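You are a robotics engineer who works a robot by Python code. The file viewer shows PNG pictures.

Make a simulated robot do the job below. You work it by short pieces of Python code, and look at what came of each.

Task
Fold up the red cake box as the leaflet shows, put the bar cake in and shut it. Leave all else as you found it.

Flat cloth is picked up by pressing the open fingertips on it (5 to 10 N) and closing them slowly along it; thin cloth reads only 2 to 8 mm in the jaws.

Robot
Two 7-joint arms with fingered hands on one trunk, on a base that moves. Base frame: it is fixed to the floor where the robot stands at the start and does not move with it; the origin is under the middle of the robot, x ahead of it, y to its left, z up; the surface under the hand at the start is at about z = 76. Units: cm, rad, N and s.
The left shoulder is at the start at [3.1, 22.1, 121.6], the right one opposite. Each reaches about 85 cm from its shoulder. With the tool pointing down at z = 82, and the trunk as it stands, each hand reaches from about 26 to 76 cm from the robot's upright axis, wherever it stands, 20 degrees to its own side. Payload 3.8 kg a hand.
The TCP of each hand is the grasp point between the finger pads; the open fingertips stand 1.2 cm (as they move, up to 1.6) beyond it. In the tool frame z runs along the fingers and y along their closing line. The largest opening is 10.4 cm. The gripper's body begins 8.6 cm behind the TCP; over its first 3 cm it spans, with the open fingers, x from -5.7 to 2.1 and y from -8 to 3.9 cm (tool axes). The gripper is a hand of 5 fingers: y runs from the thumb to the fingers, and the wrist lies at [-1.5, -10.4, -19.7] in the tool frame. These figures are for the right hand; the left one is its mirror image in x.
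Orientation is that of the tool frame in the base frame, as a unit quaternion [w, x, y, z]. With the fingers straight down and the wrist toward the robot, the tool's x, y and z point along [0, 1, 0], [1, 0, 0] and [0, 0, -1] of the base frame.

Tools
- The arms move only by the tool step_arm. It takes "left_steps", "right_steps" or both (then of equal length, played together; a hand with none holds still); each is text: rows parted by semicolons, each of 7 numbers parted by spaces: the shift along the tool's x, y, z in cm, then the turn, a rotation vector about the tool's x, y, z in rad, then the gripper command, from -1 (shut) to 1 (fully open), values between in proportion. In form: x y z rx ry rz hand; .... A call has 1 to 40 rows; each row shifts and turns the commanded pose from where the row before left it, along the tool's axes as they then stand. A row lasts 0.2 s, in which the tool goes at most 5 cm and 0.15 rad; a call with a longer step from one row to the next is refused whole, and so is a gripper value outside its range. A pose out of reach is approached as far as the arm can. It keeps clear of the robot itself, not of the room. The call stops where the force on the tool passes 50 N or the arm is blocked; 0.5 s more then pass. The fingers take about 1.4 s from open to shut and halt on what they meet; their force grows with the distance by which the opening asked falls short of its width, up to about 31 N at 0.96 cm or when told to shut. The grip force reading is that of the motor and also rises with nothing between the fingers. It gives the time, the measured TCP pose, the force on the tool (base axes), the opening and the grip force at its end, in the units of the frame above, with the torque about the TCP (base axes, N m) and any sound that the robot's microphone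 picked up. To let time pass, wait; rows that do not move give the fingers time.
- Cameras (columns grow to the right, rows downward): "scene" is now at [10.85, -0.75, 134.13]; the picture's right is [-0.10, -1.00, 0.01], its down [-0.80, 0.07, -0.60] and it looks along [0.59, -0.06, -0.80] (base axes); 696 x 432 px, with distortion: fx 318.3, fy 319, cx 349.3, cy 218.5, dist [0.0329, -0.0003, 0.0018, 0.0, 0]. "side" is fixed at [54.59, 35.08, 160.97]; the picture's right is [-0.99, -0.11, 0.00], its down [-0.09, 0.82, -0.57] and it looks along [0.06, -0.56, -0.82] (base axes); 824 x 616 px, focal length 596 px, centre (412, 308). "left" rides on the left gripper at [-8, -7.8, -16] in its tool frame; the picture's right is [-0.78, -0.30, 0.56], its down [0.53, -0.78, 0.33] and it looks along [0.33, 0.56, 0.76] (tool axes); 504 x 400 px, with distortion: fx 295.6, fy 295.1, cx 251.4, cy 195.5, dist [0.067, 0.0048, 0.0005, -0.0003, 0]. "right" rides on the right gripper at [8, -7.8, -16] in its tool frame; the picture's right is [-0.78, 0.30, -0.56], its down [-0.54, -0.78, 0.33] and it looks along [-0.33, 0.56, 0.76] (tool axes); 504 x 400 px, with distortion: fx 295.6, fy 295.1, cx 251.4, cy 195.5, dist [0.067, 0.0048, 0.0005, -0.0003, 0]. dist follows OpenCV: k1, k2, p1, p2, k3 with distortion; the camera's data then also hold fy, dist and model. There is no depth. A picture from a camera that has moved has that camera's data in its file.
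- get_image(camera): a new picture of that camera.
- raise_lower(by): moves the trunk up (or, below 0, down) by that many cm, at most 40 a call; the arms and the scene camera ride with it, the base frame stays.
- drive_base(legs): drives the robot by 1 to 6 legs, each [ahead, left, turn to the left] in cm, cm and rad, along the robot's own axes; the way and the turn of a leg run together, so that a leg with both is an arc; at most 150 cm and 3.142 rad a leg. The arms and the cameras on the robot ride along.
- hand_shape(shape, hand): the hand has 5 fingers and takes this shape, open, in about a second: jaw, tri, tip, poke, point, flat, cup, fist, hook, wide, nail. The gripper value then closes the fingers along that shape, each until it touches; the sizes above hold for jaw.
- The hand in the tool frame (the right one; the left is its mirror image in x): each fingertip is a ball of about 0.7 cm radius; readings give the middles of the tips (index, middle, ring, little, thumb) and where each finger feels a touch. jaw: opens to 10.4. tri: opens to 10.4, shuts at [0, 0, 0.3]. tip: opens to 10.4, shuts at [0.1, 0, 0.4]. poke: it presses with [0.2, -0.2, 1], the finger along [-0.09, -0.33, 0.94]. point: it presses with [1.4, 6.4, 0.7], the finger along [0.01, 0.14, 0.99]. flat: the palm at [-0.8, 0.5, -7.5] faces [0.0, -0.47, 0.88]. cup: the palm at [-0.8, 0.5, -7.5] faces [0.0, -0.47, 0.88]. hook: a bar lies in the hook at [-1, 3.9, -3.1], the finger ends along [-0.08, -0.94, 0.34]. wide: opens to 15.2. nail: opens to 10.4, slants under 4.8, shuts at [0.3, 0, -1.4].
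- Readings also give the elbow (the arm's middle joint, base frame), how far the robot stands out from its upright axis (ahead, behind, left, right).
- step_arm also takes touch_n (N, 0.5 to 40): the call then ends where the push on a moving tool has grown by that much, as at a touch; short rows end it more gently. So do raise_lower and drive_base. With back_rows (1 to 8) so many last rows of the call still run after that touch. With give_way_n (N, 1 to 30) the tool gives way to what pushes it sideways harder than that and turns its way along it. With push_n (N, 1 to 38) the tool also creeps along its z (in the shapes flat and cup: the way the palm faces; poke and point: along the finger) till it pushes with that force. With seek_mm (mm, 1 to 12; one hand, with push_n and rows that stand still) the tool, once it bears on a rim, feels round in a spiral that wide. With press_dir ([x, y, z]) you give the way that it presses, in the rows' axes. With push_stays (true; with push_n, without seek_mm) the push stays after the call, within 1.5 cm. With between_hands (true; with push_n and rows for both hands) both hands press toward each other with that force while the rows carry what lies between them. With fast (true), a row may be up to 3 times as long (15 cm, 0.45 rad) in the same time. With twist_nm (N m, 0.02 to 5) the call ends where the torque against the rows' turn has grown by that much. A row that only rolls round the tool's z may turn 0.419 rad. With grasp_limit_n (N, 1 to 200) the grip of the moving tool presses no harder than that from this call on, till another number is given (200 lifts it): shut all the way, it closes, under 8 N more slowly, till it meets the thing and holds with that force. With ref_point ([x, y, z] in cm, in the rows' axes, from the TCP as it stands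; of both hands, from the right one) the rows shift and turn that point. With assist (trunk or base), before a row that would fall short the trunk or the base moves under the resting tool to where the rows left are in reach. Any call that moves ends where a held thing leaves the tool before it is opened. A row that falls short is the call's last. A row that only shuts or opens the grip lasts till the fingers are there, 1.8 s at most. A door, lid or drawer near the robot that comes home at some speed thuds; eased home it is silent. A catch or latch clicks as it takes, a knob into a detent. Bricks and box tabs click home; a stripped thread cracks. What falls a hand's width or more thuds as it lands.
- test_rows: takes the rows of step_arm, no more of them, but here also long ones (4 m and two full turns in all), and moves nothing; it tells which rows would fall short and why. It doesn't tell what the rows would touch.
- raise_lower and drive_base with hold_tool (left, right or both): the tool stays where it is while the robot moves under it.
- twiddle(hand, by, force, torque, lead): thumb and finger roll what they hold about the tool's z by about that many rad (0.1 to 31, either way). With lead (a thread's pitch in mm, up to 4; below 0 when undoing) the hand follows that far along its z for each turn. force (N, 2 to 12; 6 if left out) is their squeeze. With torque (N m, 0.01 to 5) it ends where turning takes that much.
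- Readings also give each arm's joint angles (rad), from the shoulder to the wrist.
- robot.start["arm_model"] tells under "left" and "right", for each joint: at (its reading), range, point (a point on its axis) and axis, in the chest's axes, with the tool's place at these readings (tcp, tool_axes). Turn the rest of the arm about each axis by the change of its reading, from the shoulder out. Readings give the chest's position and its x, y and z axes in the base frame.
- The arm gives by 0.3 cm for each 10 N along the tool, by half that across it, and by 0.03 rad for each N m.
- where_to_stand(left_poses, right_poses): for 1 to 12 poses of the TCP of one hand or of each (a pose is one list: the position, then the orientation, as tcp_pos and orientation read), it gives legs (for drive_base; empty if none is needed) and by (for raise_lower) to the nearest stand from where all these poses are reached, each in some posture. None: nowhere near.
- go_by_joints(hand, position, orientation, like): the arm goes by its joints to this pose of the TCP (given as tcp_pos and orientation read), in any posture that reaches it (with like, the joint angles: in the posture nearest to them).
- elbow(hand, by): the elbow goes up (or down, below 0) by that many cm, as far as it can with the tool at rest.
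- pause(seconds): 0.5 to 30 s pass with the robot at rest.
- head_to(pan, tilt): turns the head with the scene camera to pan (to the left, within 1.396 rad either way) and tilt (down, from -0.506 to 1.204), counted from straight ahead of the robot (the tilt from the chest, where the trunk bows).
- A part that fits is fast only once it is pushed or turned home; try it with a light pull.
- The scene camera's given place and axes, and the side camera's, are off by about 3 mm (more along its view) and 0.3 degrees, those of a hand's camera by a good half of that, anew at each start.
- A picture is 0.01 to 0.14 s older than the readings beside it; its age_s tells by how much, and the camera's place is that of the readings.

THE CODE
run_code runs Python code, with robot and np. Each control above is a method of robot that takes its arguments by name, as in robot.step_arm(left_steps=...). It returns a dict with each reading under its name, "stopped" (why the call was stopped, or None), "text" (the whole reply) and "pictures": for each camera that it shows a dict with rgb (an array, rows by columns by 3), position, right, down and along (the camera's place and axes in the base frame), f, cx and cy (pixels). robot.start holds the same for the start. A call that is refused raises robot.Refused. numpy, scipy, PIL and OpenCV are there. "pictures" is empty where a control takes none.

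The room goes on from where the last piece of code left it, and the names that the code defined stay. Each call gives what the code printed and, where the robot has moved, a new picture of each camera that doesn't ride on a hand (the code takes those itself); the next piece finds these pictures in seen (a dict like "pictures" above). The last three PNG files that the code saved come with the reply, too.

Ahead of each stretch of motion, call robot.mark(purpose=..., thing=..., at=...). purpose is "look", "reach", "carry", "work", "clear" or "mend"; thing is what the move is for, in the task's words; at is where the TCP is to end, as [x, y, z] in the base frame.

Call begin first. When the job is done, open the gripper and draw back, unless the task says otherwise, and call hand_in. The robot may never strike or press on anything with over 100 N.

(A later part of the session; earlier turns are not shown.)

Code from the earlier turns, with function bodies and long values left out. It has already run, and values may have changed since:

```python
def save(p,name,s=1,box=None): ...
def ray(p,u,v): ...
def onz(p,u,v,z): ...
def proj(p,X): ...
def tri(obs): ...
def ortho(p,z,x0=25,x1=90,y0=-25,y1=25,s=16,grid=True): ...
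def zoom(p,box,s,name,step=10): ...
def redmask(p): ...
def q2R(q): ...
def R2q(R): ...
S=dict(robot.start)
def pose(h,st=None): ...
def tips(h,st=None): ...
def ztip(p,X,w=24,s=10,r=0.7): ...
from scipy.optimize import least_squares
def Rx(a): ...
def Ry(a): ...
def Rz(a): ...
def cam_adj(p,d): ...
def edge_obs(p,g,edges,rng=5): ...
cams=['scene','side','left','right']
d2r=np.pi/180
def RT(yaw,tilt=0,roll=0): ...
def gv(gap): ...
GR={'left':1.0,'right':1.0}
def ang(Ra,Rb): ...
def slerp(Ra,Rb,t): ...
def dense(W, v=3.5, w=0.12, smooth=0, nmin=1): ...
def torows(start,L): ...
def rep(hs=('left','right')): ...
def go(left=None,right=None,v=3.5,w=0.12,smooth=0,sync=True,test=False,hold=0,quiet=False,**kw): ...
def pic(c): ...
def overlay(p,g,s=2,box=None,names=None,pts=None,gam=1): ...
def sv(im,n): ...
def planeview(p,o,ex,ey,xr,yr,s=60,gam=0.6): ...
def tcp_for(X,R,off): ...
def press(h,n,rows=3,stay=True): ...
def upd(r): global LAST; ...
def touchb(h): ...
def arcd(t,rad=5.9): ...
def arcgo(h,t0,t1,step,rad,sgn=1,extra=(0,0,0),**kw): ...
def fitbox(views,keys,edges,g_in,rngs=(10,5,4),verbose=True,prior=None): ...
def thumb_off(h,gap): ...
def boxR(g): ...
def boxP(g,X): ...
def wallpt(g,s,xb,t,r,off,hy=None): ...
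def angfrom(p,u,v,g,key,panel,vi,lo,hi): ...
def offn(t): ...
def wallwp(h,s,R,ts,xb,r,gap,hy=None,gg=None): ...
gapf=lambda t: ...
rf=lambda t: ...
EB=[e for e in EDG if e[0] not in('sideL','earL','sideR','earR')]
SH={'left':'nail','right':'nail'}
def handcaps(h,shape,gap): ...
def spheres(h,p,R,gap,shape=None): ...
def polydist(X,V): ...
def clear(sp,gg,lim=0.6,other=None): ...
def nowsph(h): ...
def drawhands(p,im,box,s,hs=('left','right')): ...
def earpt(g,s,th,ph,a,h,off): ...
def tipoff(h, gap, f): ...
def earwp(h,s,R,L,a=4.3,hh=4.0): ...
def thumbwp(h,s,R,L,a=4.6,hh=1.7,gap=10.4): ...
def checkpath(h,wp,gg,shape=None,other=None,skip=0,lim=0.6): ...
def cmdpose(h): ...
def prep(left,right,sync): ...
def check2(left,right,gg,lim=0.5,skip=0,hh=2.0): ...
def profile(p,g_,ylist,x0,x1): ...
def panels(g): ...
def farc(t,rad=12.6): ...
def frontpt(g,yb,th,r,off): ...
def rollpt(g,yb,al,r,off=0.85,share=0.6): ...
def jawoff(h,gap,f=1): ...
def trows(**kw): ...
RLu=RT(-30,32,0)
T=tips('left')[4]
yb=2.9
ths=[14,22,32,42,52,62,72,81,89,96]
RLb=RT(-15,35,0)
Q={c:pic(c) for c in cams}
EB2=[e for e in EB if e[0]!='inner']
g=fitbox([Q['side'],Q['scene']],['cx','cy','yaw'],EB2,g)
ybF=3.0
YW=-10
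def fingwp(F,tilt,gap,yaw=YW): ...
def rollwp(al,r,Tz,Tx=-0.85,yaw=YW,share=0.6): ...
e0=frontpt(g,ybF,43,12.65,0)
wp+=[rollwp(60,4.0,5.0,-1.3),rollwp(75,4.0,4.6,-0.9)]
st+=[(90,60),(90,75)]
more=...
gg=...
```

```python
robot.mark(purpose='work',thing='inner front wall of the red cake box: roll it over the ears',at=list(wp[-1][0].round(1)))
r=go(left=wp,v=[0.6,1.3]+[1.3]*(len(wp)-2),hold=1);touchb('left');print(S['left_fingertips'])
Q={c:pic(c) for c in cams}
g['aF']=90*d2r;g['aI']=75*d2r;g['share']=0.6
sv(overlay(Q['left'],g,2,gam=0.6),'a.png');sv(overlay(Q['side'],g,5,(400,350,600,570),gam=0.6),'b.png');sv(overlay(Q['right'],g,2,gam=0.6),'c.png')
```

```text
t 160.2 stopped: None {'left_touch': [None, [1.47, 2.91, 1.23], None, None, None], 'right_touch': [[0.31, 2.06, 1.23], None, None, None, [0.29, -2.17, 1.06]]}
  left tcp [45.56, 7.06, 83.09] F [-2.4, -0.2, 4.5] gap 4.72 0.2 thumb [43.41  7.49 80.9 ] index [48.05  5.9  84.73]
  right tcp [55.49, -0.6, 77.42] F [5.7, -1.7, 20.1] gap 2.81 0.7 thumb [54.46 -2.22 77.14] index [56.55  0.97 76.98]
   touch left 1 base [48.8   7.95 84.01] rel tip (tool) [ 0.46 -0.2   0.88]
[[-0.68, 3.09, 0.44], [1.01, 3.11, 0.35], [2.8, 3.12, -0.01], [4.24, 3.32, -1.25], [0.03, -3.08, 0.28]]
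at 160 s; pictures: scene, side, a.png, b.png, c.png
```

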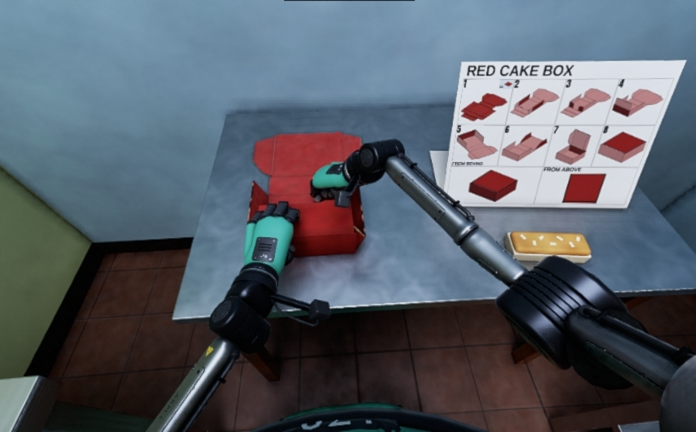

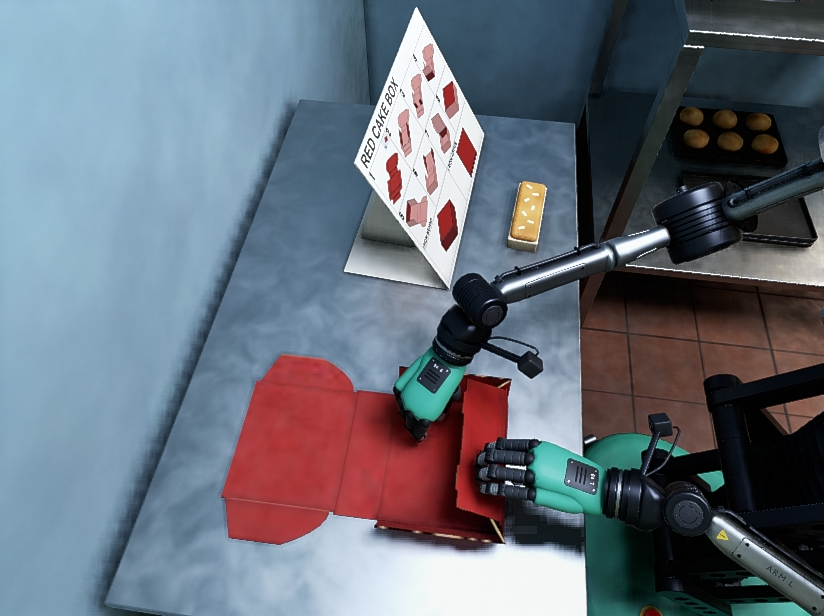

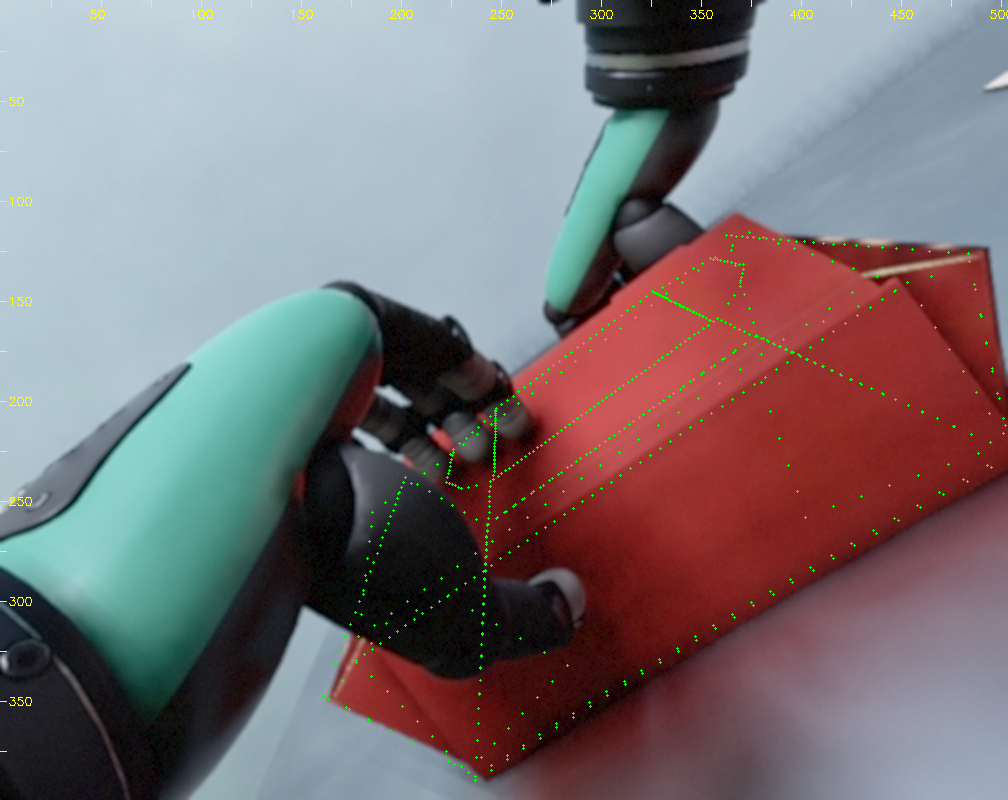

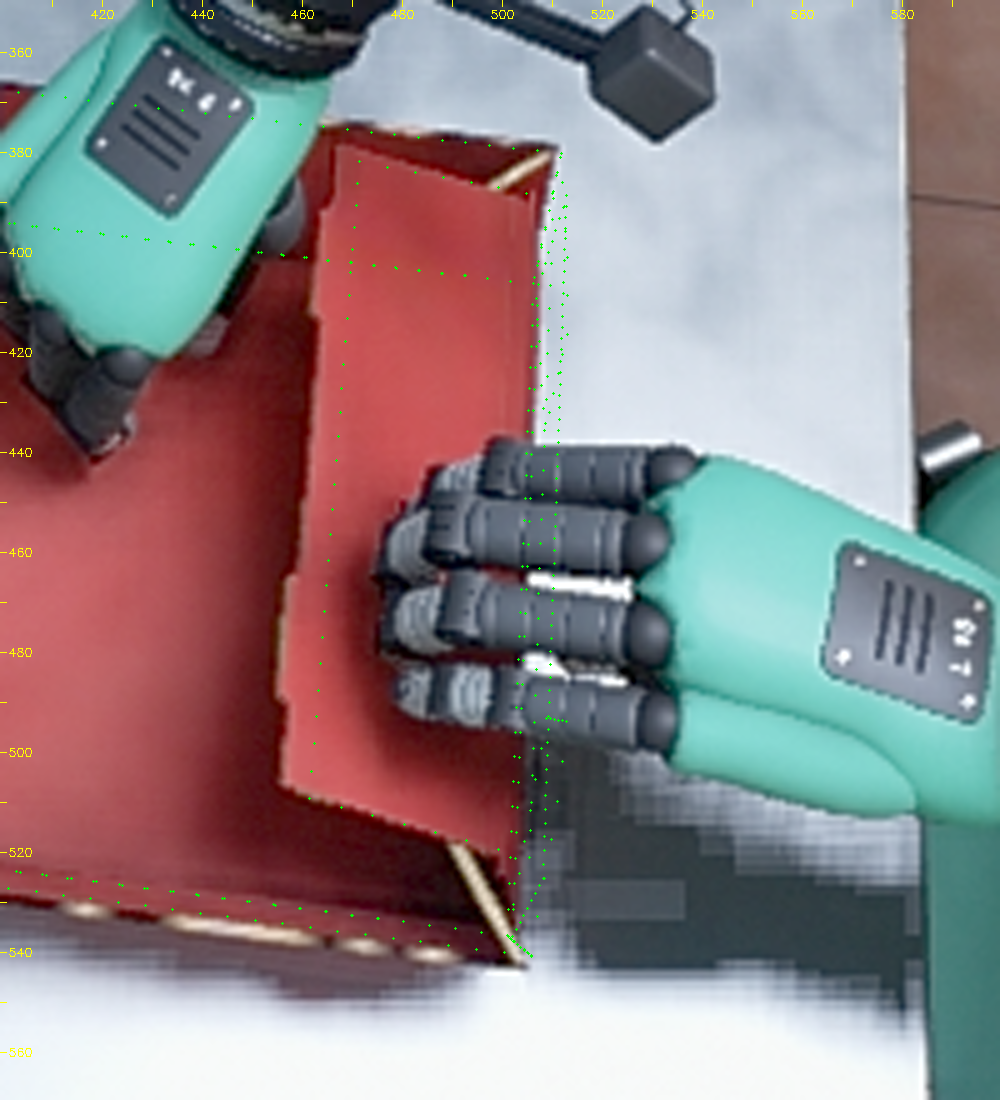

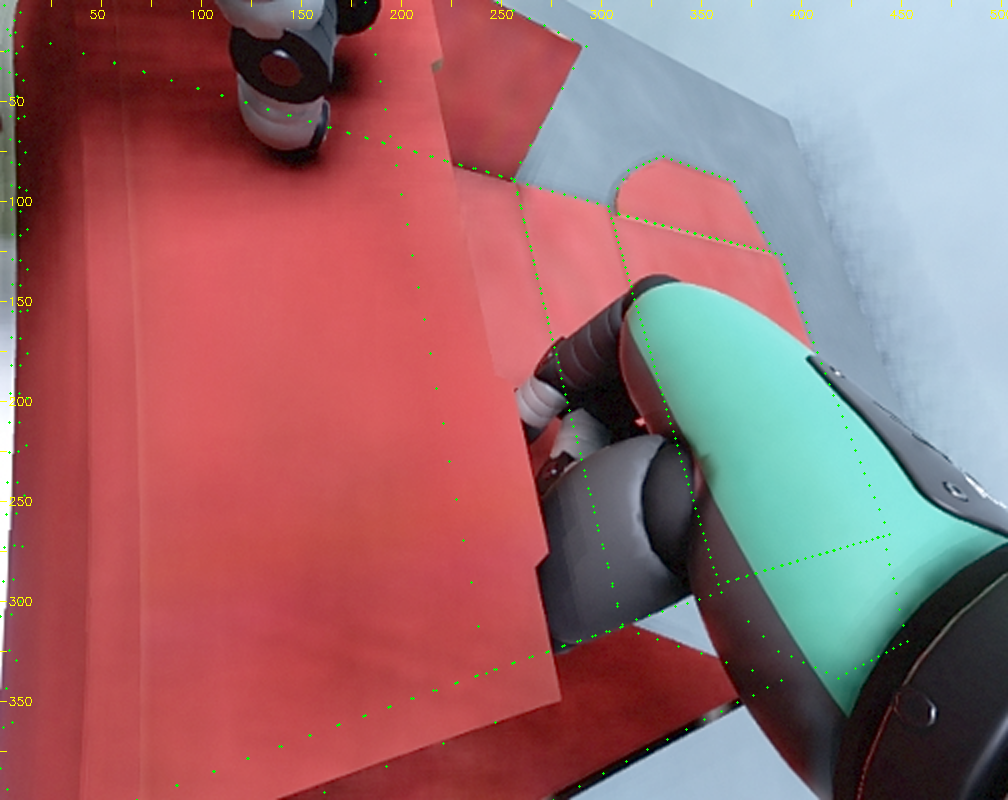

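```python
def fitpts(obs,keys,g_in,w=None):
    def res(x):
        gg=dict(g_in);gg.update(zip(keys,x));pn=panels(gg)
        return np.concatenate([proj(p,pn[n][i])-[u,v] for p,n,i,u,v in obs]+[0.5*(x-np.array([g_in[k] for k in keys]))])
    so=least_squares(res,[g_in[k] for k in keys]);gg=dict(g_in);gg.update(zip(keys,so.x))
    print('fitpts',np.abs(so.fun[:2*len(obs)]).max().round(1),{k:round(float(gg[k]/(1 if k in('cx','cy','z','share') else d2r)),2) for k in keys});return gg
g=fitbox([Q['side'],Q['scene']],['cx','cy','yaw'],EB2,g)
g=fitpts([(Q['side'],'inner',2,466.5,378.5),(Q['side'],'inner',1,455.5,506.5),(Q['side'],'front',2,507,388),(Q['side'],'front',1,499.5,521.5),(Q['left'],'front',2,448,139),(Q['left'],'inner',2,367,106),(Q['right'],'inner',2,279,350),
 (Q['side'],'sideR',2,510,379),(Q['side'],'sideL',2,504,542.5),(Q['left'],'sideR',2,493,124)],['aF','aI','share','sL','sR'],g)
for k,a,b in(('R',(510,380.5),(497.5,387)),('L',(503.5,541),(490.5,519))):
    A,B=onz(Q['side'],*a,81.8),onz(Q['side'],*b,82.2);d=B-A;print(k,d.round(2),90+np.degrees(np.arctan2(d[0],abs(d[1]))))
g['eR']=135*d2r;g['eL']=120*d2r
sv(overlay(Q['left'],g,2,gam=0.6),'a.png');sv(overlay(Q['side'],g,6,(440,360,540,555),gam=0.6),'b.png')
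```

```text
fit 2.1 [55, 44] {'cx': 52.81, 'cy': 4.32, 'yaw': -0.38}
fitpts 5.8 {'aF': 99.01, 'aI': 56.68, 'share': 1.0, 'sL': 69.85, 'sR': 70.94}
R [1.83 1.49 0.4 ] 140.83271824695126
L [ 1.8  -2.41  0.4 ] 126.68679122982729
at 160 s; pictures: a.png, b.png
```

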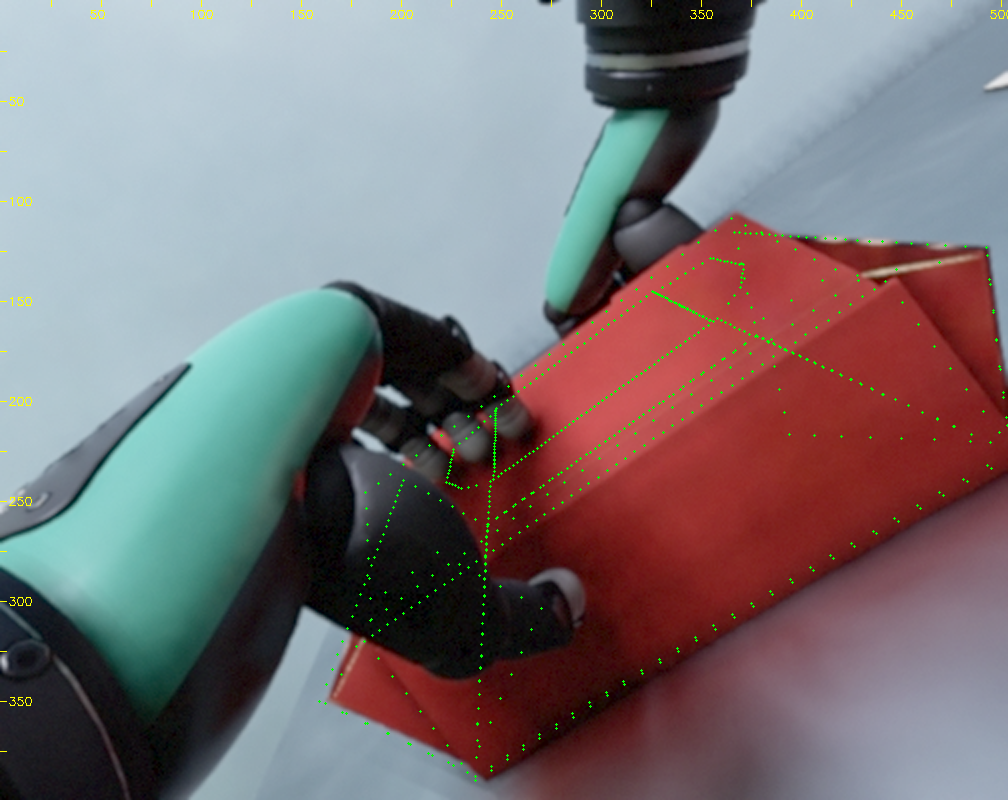

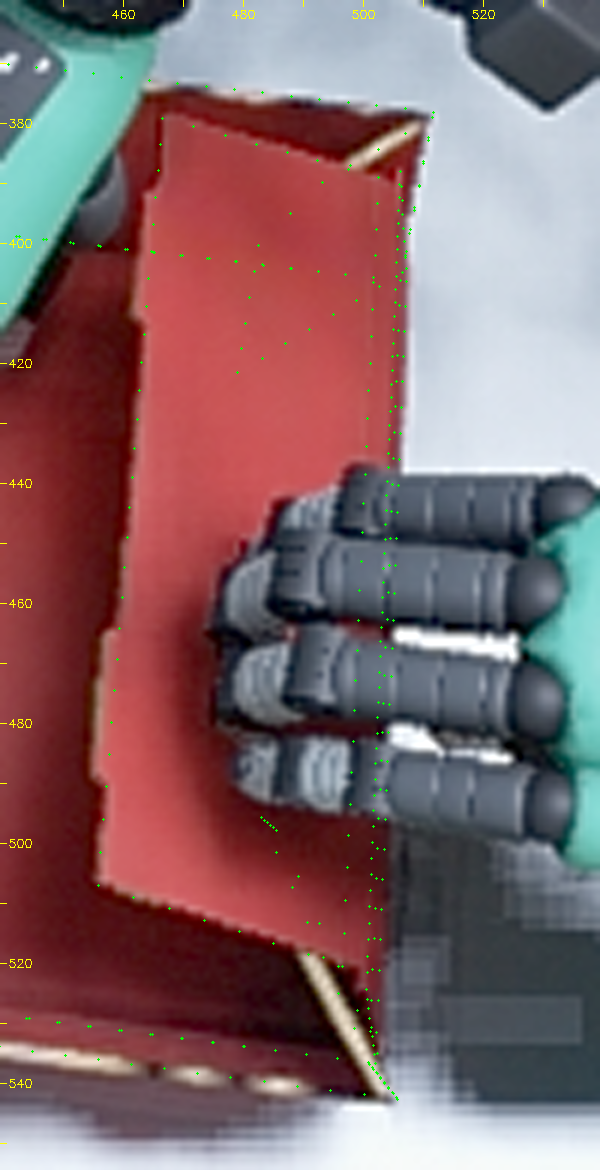

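```python
def rollFT(F,T,yaw=YW):
    # F,T: (x,z) of middle fingertip and thumb tip relative to the front crease
    dx,dz=F[0]-T[0],F[1]-T[1];dx=(dx-1.1*np.sin(-yaw*d2r))/np.cos(yaw*d2r)
    return fingwp(boxP(g,[-8.65+F[0],ybF+0.3,76.2+F[1]]),np.degrees(np.arctan2(dz,dx))+1.3,np.hypot(dx,dz)-1.45,yaw)
def rel(X): return (boxR(g).T@(np.array(X)-[g['cx'],g['cy'],76.2])+[8.65,0,0]).round(2)
print(rel(tips('left')[1]),rel(tips('left')[4]))
def fpos(wall,al,r,share=0.85,off=0.85):
    a=al*d2r;w_=(wall-90)*d2r;s=w_+share*(a-w_)
    return (6.1*np.sin(w_)+0.6*np.sin(s)+r*np.sin(a)-off*np.cos(a),6.1*np.cos(w_)+0.6*np.cos(s)+r*np.cos(a)+off*np.sin(a))
print(fpos(99,66,3.3),fpos(88,72,3.3))
robot.mark(purpose='mend',thing='front wall of the red cake box: back to upright so the ears come forward',at=[44.8,7,82.6])
wp=[rollFT(fpos(95,69,3.3),(-0.85,4.6)),rollFT(fpos(91,71,3.3),(-0.95,4.55)),rollFT(fpos(87,73,3.3),(-1.1,4.5))]
print([(w[0].round(1),round((w[2]+1)*5.2,1)) for w in wp])
r=go(left=wp,v=0.5,hold=2,sync='cmd');touchb('left');print(rel(tips('left')[1]),rel(tips('left')[4]))
Q={c:pic(c) for c in cams}
g['aF']=88*d2r;g['aI']=75*d2r;g['share']=0.85;g['eL']=g['eR']=105*d2r
sv(overlay(Q['left'],g,2,gam=0.6),'a.png');sv(overlay(Q['side'],None,6,(420,360,560,555),gam=0.6),'b.png')
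```

```text
[4.13 3.23 8.61] [-0.77  3.11  4.7 ]
(np.float64(4.128977445774158), np.float64(8.466464679704005)) (np.float64(3.187198462491324), np.float64(8.216239393358785))
[(array([45.4,  7. , 82.9]), 4.5), (array([45.1,  7. , 82.9]), 4.2), (array([44.9,  7. , 82.8]), 4.0)]
t 161.7 stopped: None {'left_touch': [None, [1.46, 2.73, 1.19], None, None, None], 'right_touch': [[0.22, 2.03, 1.19], None, None, None, [0.33, -2.17, 1.12]]}
  left tcp [44.8, 7.03, 83.12] F [-0.8, 1.4, 4.5] gap 4.0 0.1 thumb [42.96  7.3  81.06] index [47.    6.04 84.61]
  right tcp [55.49, -0.59, 77.42] F [5.4, -1.9, 20.2] gap 2.79 0.6 thumb [54.46 -2.21 77.14] index [56.55  0.98 76.98]
   touch left 1 base [47.83  7.98 84.08] rel tip (tool) [ 0.38 -0.06  0.82]
[3.07 3.34 8.53] [-1.22  2.92  4.86]
at 162 s; pictures: scene, side, a.png, b.png
```

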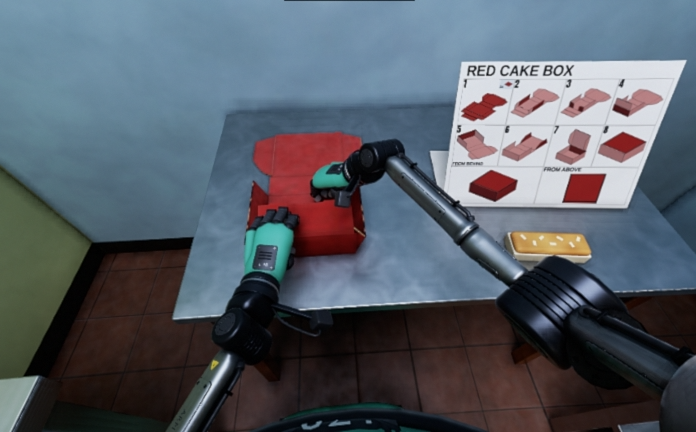

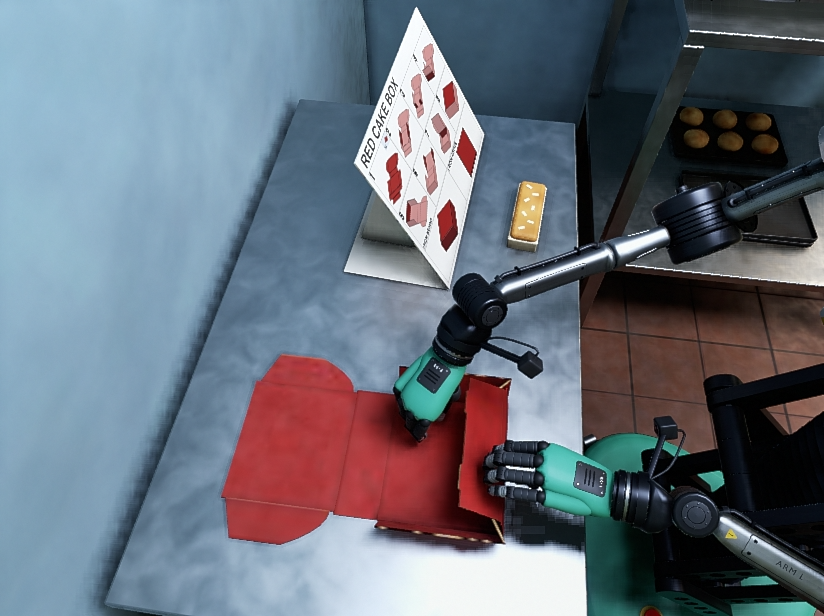

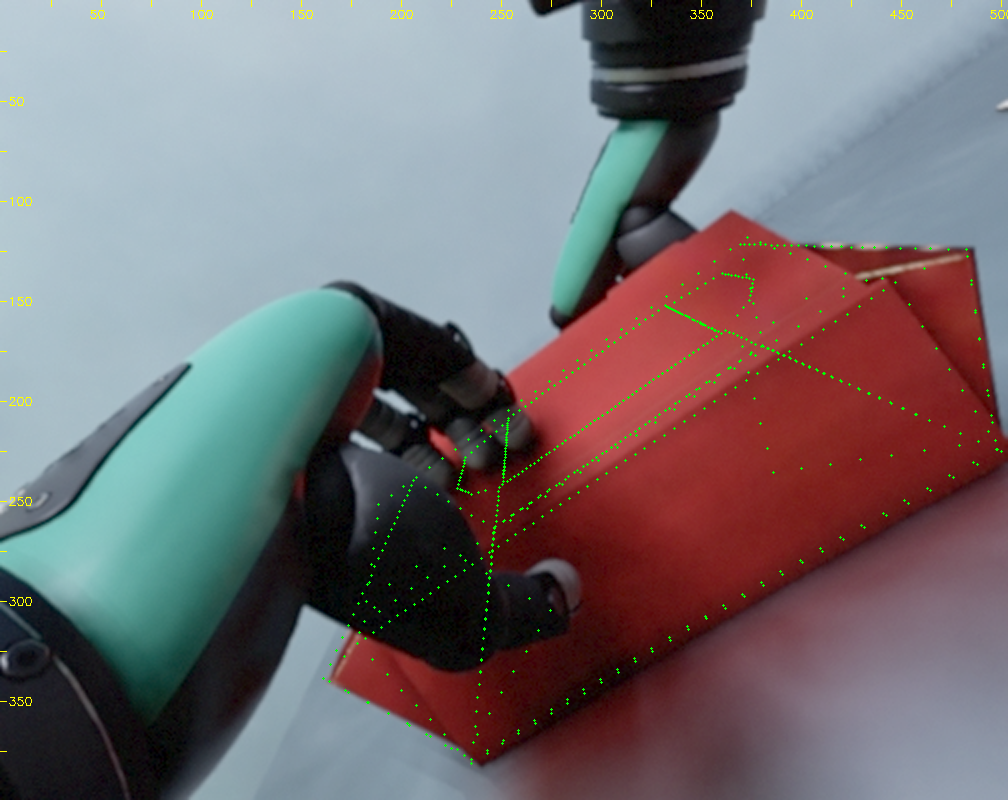

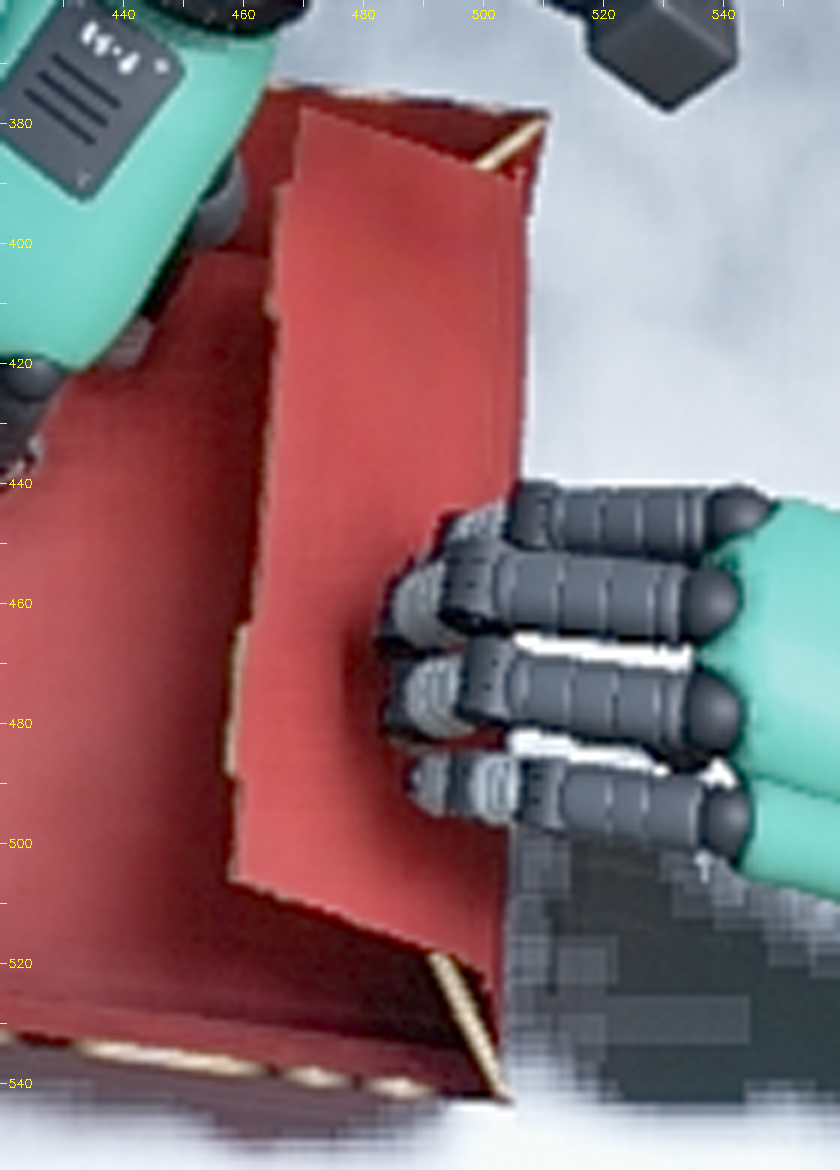

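```python
def fw(F,tilt,gap,yaw=YW): return fingwp(boxP(g,[-8.65+F[0],ybF+0.3,76.2+F[1]]),tilt,gap,yaw)
wp=[fw(fpos(97,57,3.4),46,5.5),fw(fpos(97,56,4.3),48,7),fw(fpos(97,60,5.0),48,8),fw(fpos(97,70,5.0),48,8),fw(fpos(94,74,5.0),48,8),fw(fpos(90,76,5.0),48,8),fw(fpos(86,77,5.0),48,8)]
for w_ in wp: print(w_[0].round(1),rel(w_[0]+w_[1]@jawoff('left',(w_[2]+1)*5.2,4)))
r=go(left=wp,v=0.6,hold=2,sync='cmd');touchb('left');print(rel(tips('left')[1]),rel(tips('left')[4]))
Q={c:pic(c) for c in cams}
g['aF']=88*d2r;g['aI']=77*d2r
sv(overlay(Q['left'],g,2,gam=0.6),'a.png');sv(overlay(Q['side'],None,6,(420,360,560,555),gam=0.6),'b.png')
```

```text
[44.9  7.1 83. ] [-1.46  3.07  4.11]
[45.2  7.1 82.9] [-1.59  3.22  3.38]
[45.7  7.2 82.6] [-1.41  3.33  2.74]
[46.3  7.2 81.8] [-0.85  3.33  1.94]
[46.1  7.2 81.5] [-0.99  3.33  1.63]
[45.8  7.2 81.3] [-1.34  3.33  1.47]
[45.4  7.2 81.2] [-1.73  3.33  1.37]
t 164.3 stopped: None {'left_touch': [None, [1.49, 4.87, 1.11], None, None, None], 'right_touch': [[0.26, 1.98, 1.23], None, None, None, [0.28, -2.19, 1.07]]}
  left tcp [45.46, 6.99, 81.32] F [0.2, -0.8, 4.8] gap 8.08 0.0 thumb [42.58  7.55 77.52] index [48.64  5.8  84.57]
  right tcp [55.49, -0.59, 77.42] F [4.9, -2.7, 19.7] gap 2.79 0.9 thumb [54.46 -2.21 77.14] index [56.55  0.98 76.98]
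   touch left 1 base [49.71  7.75 84.24] rel tip (tool) [0.36 0.04 0.81]
[4.84 3.16 8.54] [-1.6   3.16  1.32]
at 164 s; pictures: scene, side, a.png, b.png
```

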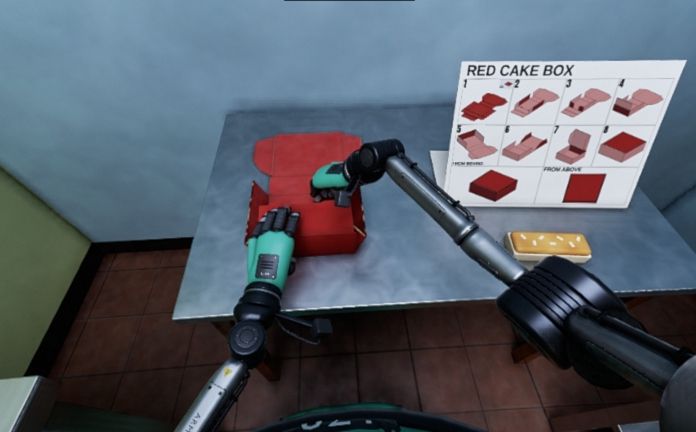

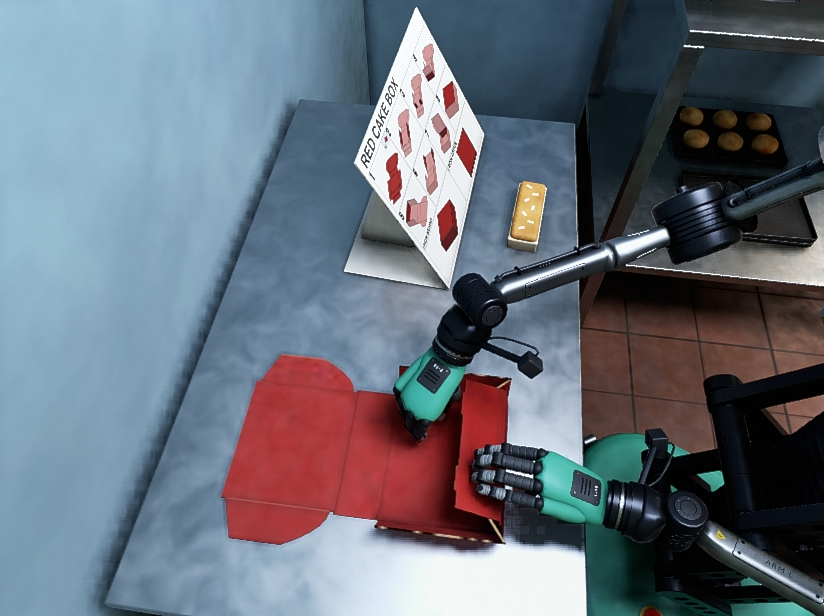

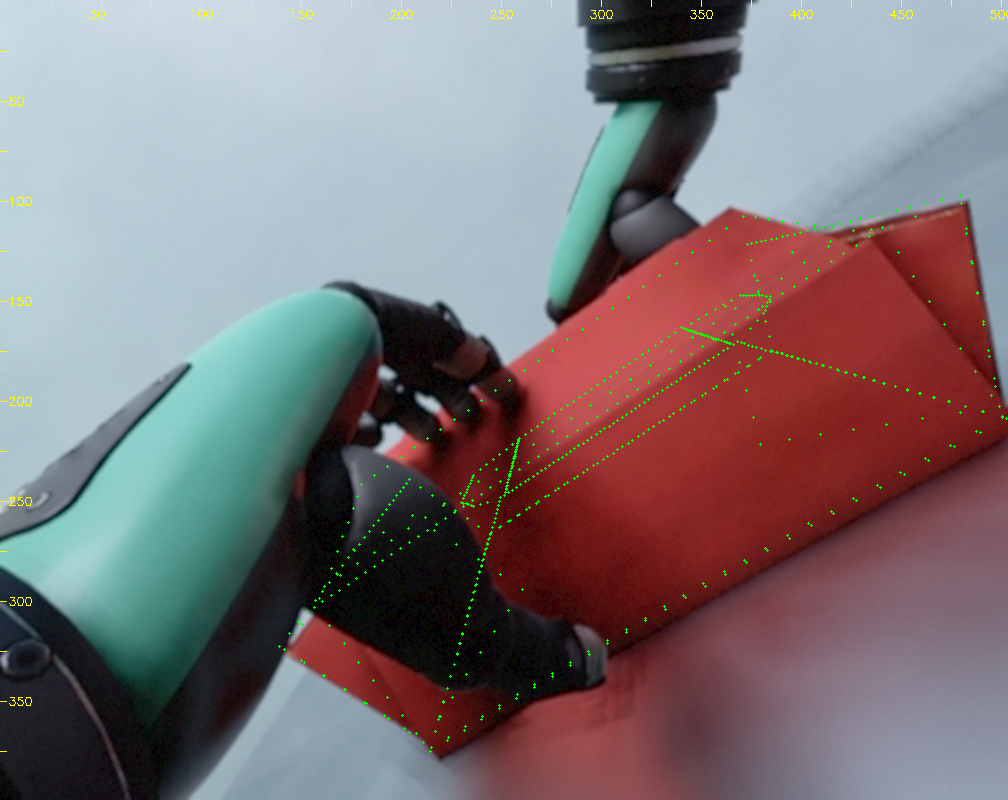

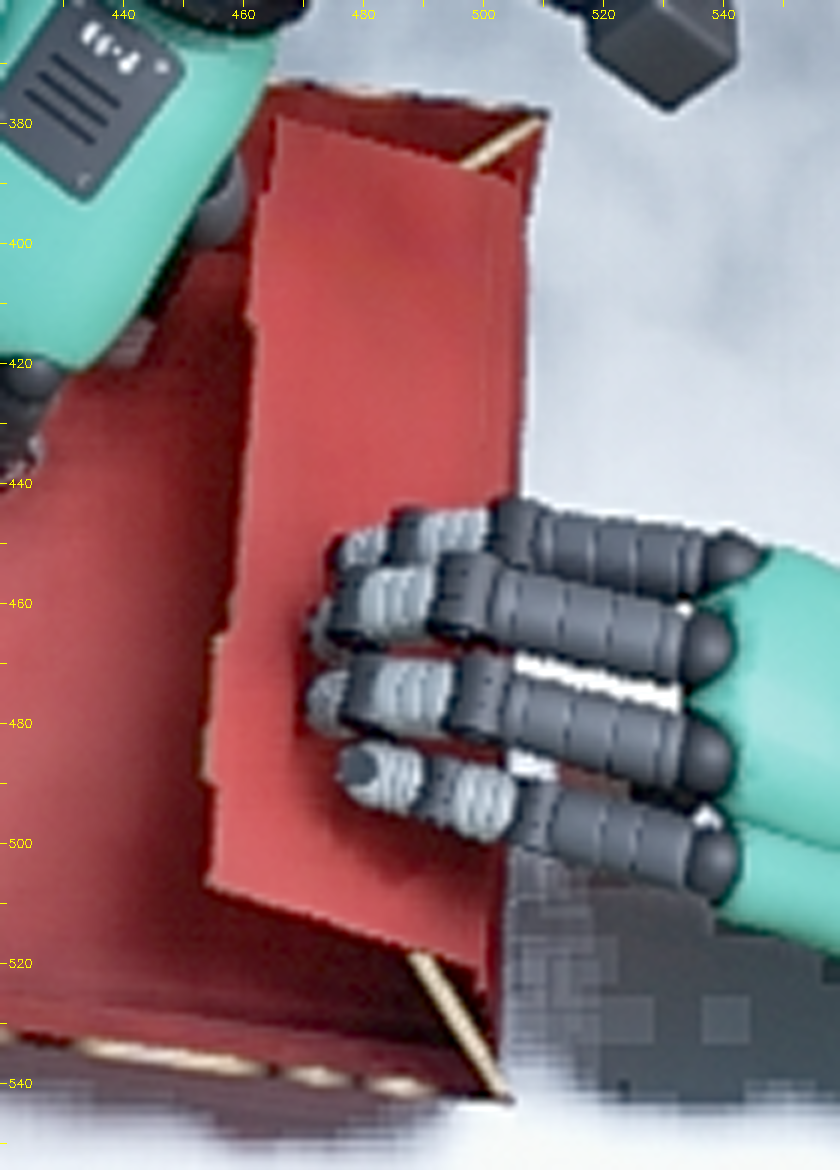

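```python
p,R=pose('left');I=tips('left')[0];oi=R.T@(I-p);R2=Rx(14*d2r)@R
wp=[(tcp_for(I+[0.2,0,-0.3],R2,oi),R2),(tcp_for(I+[-0.6,0,-0.35],R2,oi),R2),(tcp_for(I+[-1.4,0,-0.35],R2,oi),R2)]
print(rel(wp[-1][0]+R2@np.array(S['left_fingertips'][4])))
r=go(left=wp,v=0.45,w=0.08,hold=2);touchb('left');print(rel(tips('left')[0]),rel(tips('left')[4]))
Q={c:pic(c) for c in cams}
sv(overlay(Q['left'],g,2,gam=0.6),'a.png');sv(overlay(Q['side'],None,6,(420,360,560,555),gam=0.6),'b.png')
```

```text
[-3.02  4.81  1.6 ]
t 166.7 stopped: None {'left_touch': [[-0.63, 4.46, 0.96], [0.76, 4.67, 1.14], None, None, None], 'right_touch': [[0.25, 1.98, 1.19], None, None, None, [0.34, -2.23, 1.06]]}
  left tcp [44.07, 7.86, 81.34] F [-0.9, -0.4, 3.7] gap 8.13 0.1 thumb [41.19  9.33 77.79] index [47.25  5.91 84.2 ]
  right tcp [55.48, -0.58, 77.42] F [4.4, -2.7, 20.5] gap 2.79 0.7 thumb [54.36 -2.36 77.15] index [56.54  0.99 76.98]
   touch left 0 base [47.57  5.97 83.66] rel tip (tool) [-0.01 -0.18  0.6 ]
   touch left 1 base [48.09  7.24 84.02] rel tip (tool) [-0.29  0.05  0.73]
[3.07 1.56 8.  ] [-3.01  4.94  1.59]
at 167 s; pictures: scene, side, a.png, b.png
```

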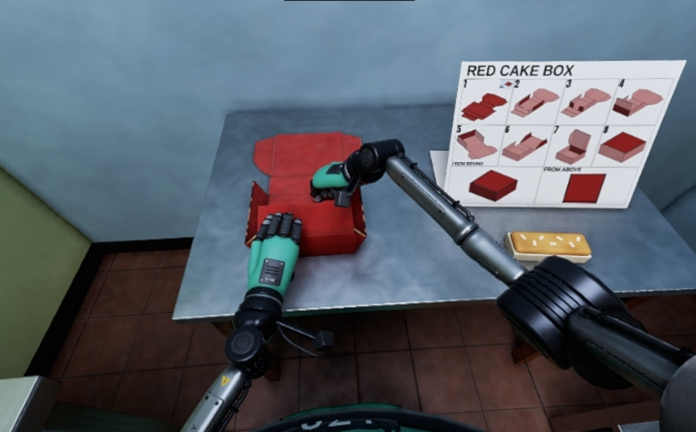

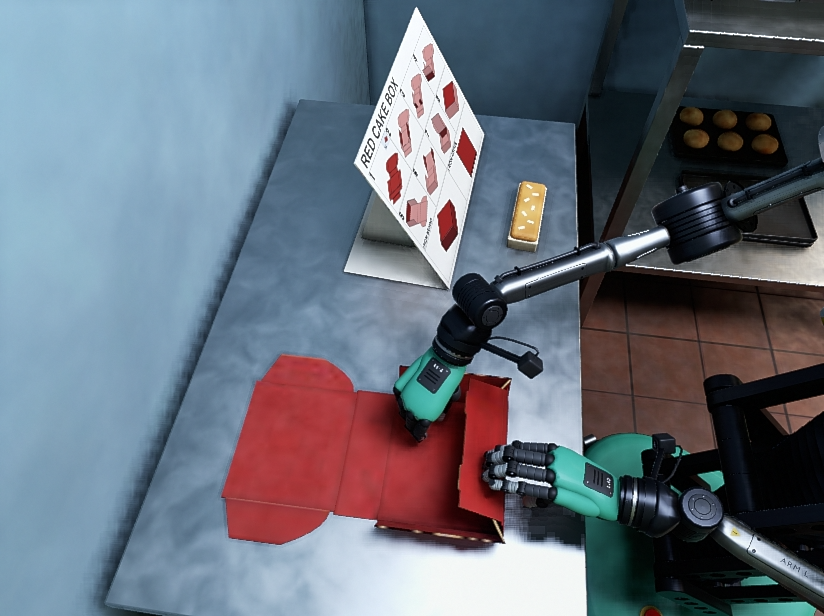

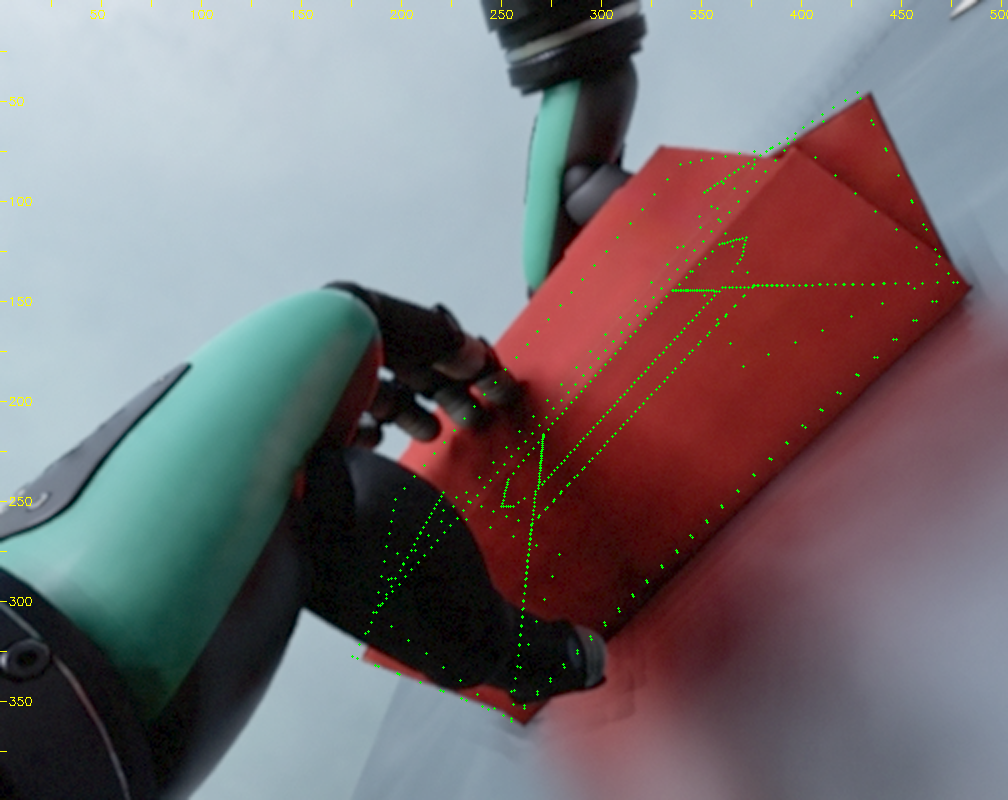

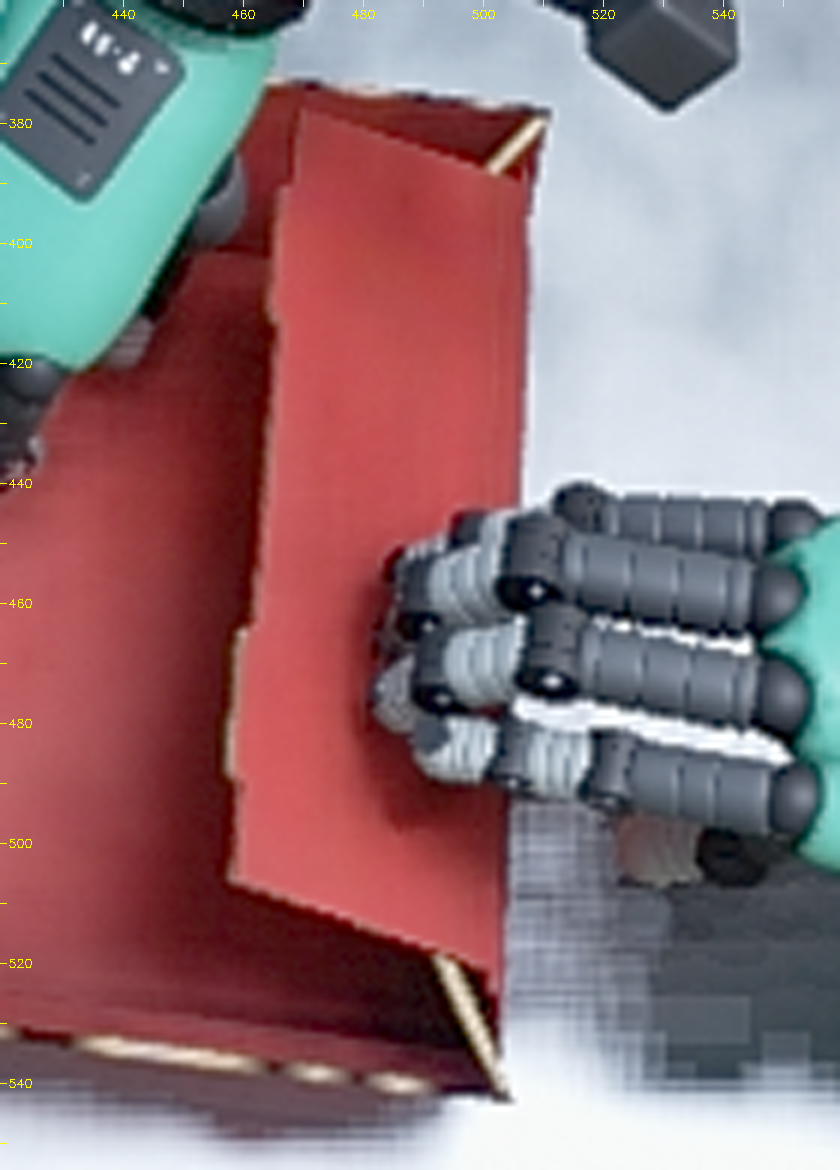

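```python
def fp(wall,al,r): return fpos(wall,al,r,0.85,0.95)
wp=[rollFT(fp(95,57,3.8),(-2.0,2.3)),rollFT(fp(92,51,4.8),(-1.2,2.8)),rollFT(fp(89,47,5.6),(-0.95,3.2))]
for w_ in wp: print(w_[0].round(1),round(np.degrees(np.arcsin(w_[1][2,1]))),round((w_[2]+1)*5.2,1))
print(trows(left=wp))
r=go(left=wp,v=0.7,w=0.09,hold=2,sync='cmd');touchb('left');print(rel(tips('left')[1]),rel(tips('left')[4]))
Q={c:pic(c) for c in cams}
g['aF']=89*d2r;g['aI']=48*d2r
sv(overlay(Q['left'],g,2,gam=0.6),'a.png');sv(overlay(Q['side'],g,6,(420,360,560,555),gam=0.6),'b.png')
```

```text
[44.7  7.1 82.2] 53 7.5
[45.1  7.  82.9] 58 7.5
[45.2  7.  83.5] 61 7.6
5 rows: every row is in reach
t 168.6 stopped: None {'left_touch': [None, [1.43, 4.75, 1.18], None, None, None], 'right_touch': [[0.2, 2.01, 1.26], None, None, None, [0.33, -2.32, 1.11]]}
  left tcp [44.98, 6.92, 83.57] F [-0.9, -0.3, 0.8] gap 7.86 0.1 thumb [43.05  7.31 79.39] index [47.45  5.89 87.31]
  right tcp [55.49, -0.57, 77.42] F [4.6, -2.3, 20.6] gap 2.79 1.3 thumb [54.37 -2.35 77.15] index [56.55  1.   76.98]
   touch left 1 base [48.53  7.71 87.14] rel tip (tool) [0.3  0.06 0.81]
[ 3.56  3.2  11.29] [-1.13  2.93  3.19]
at 169 s; pictures: scene, side, a.png, b.png
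```

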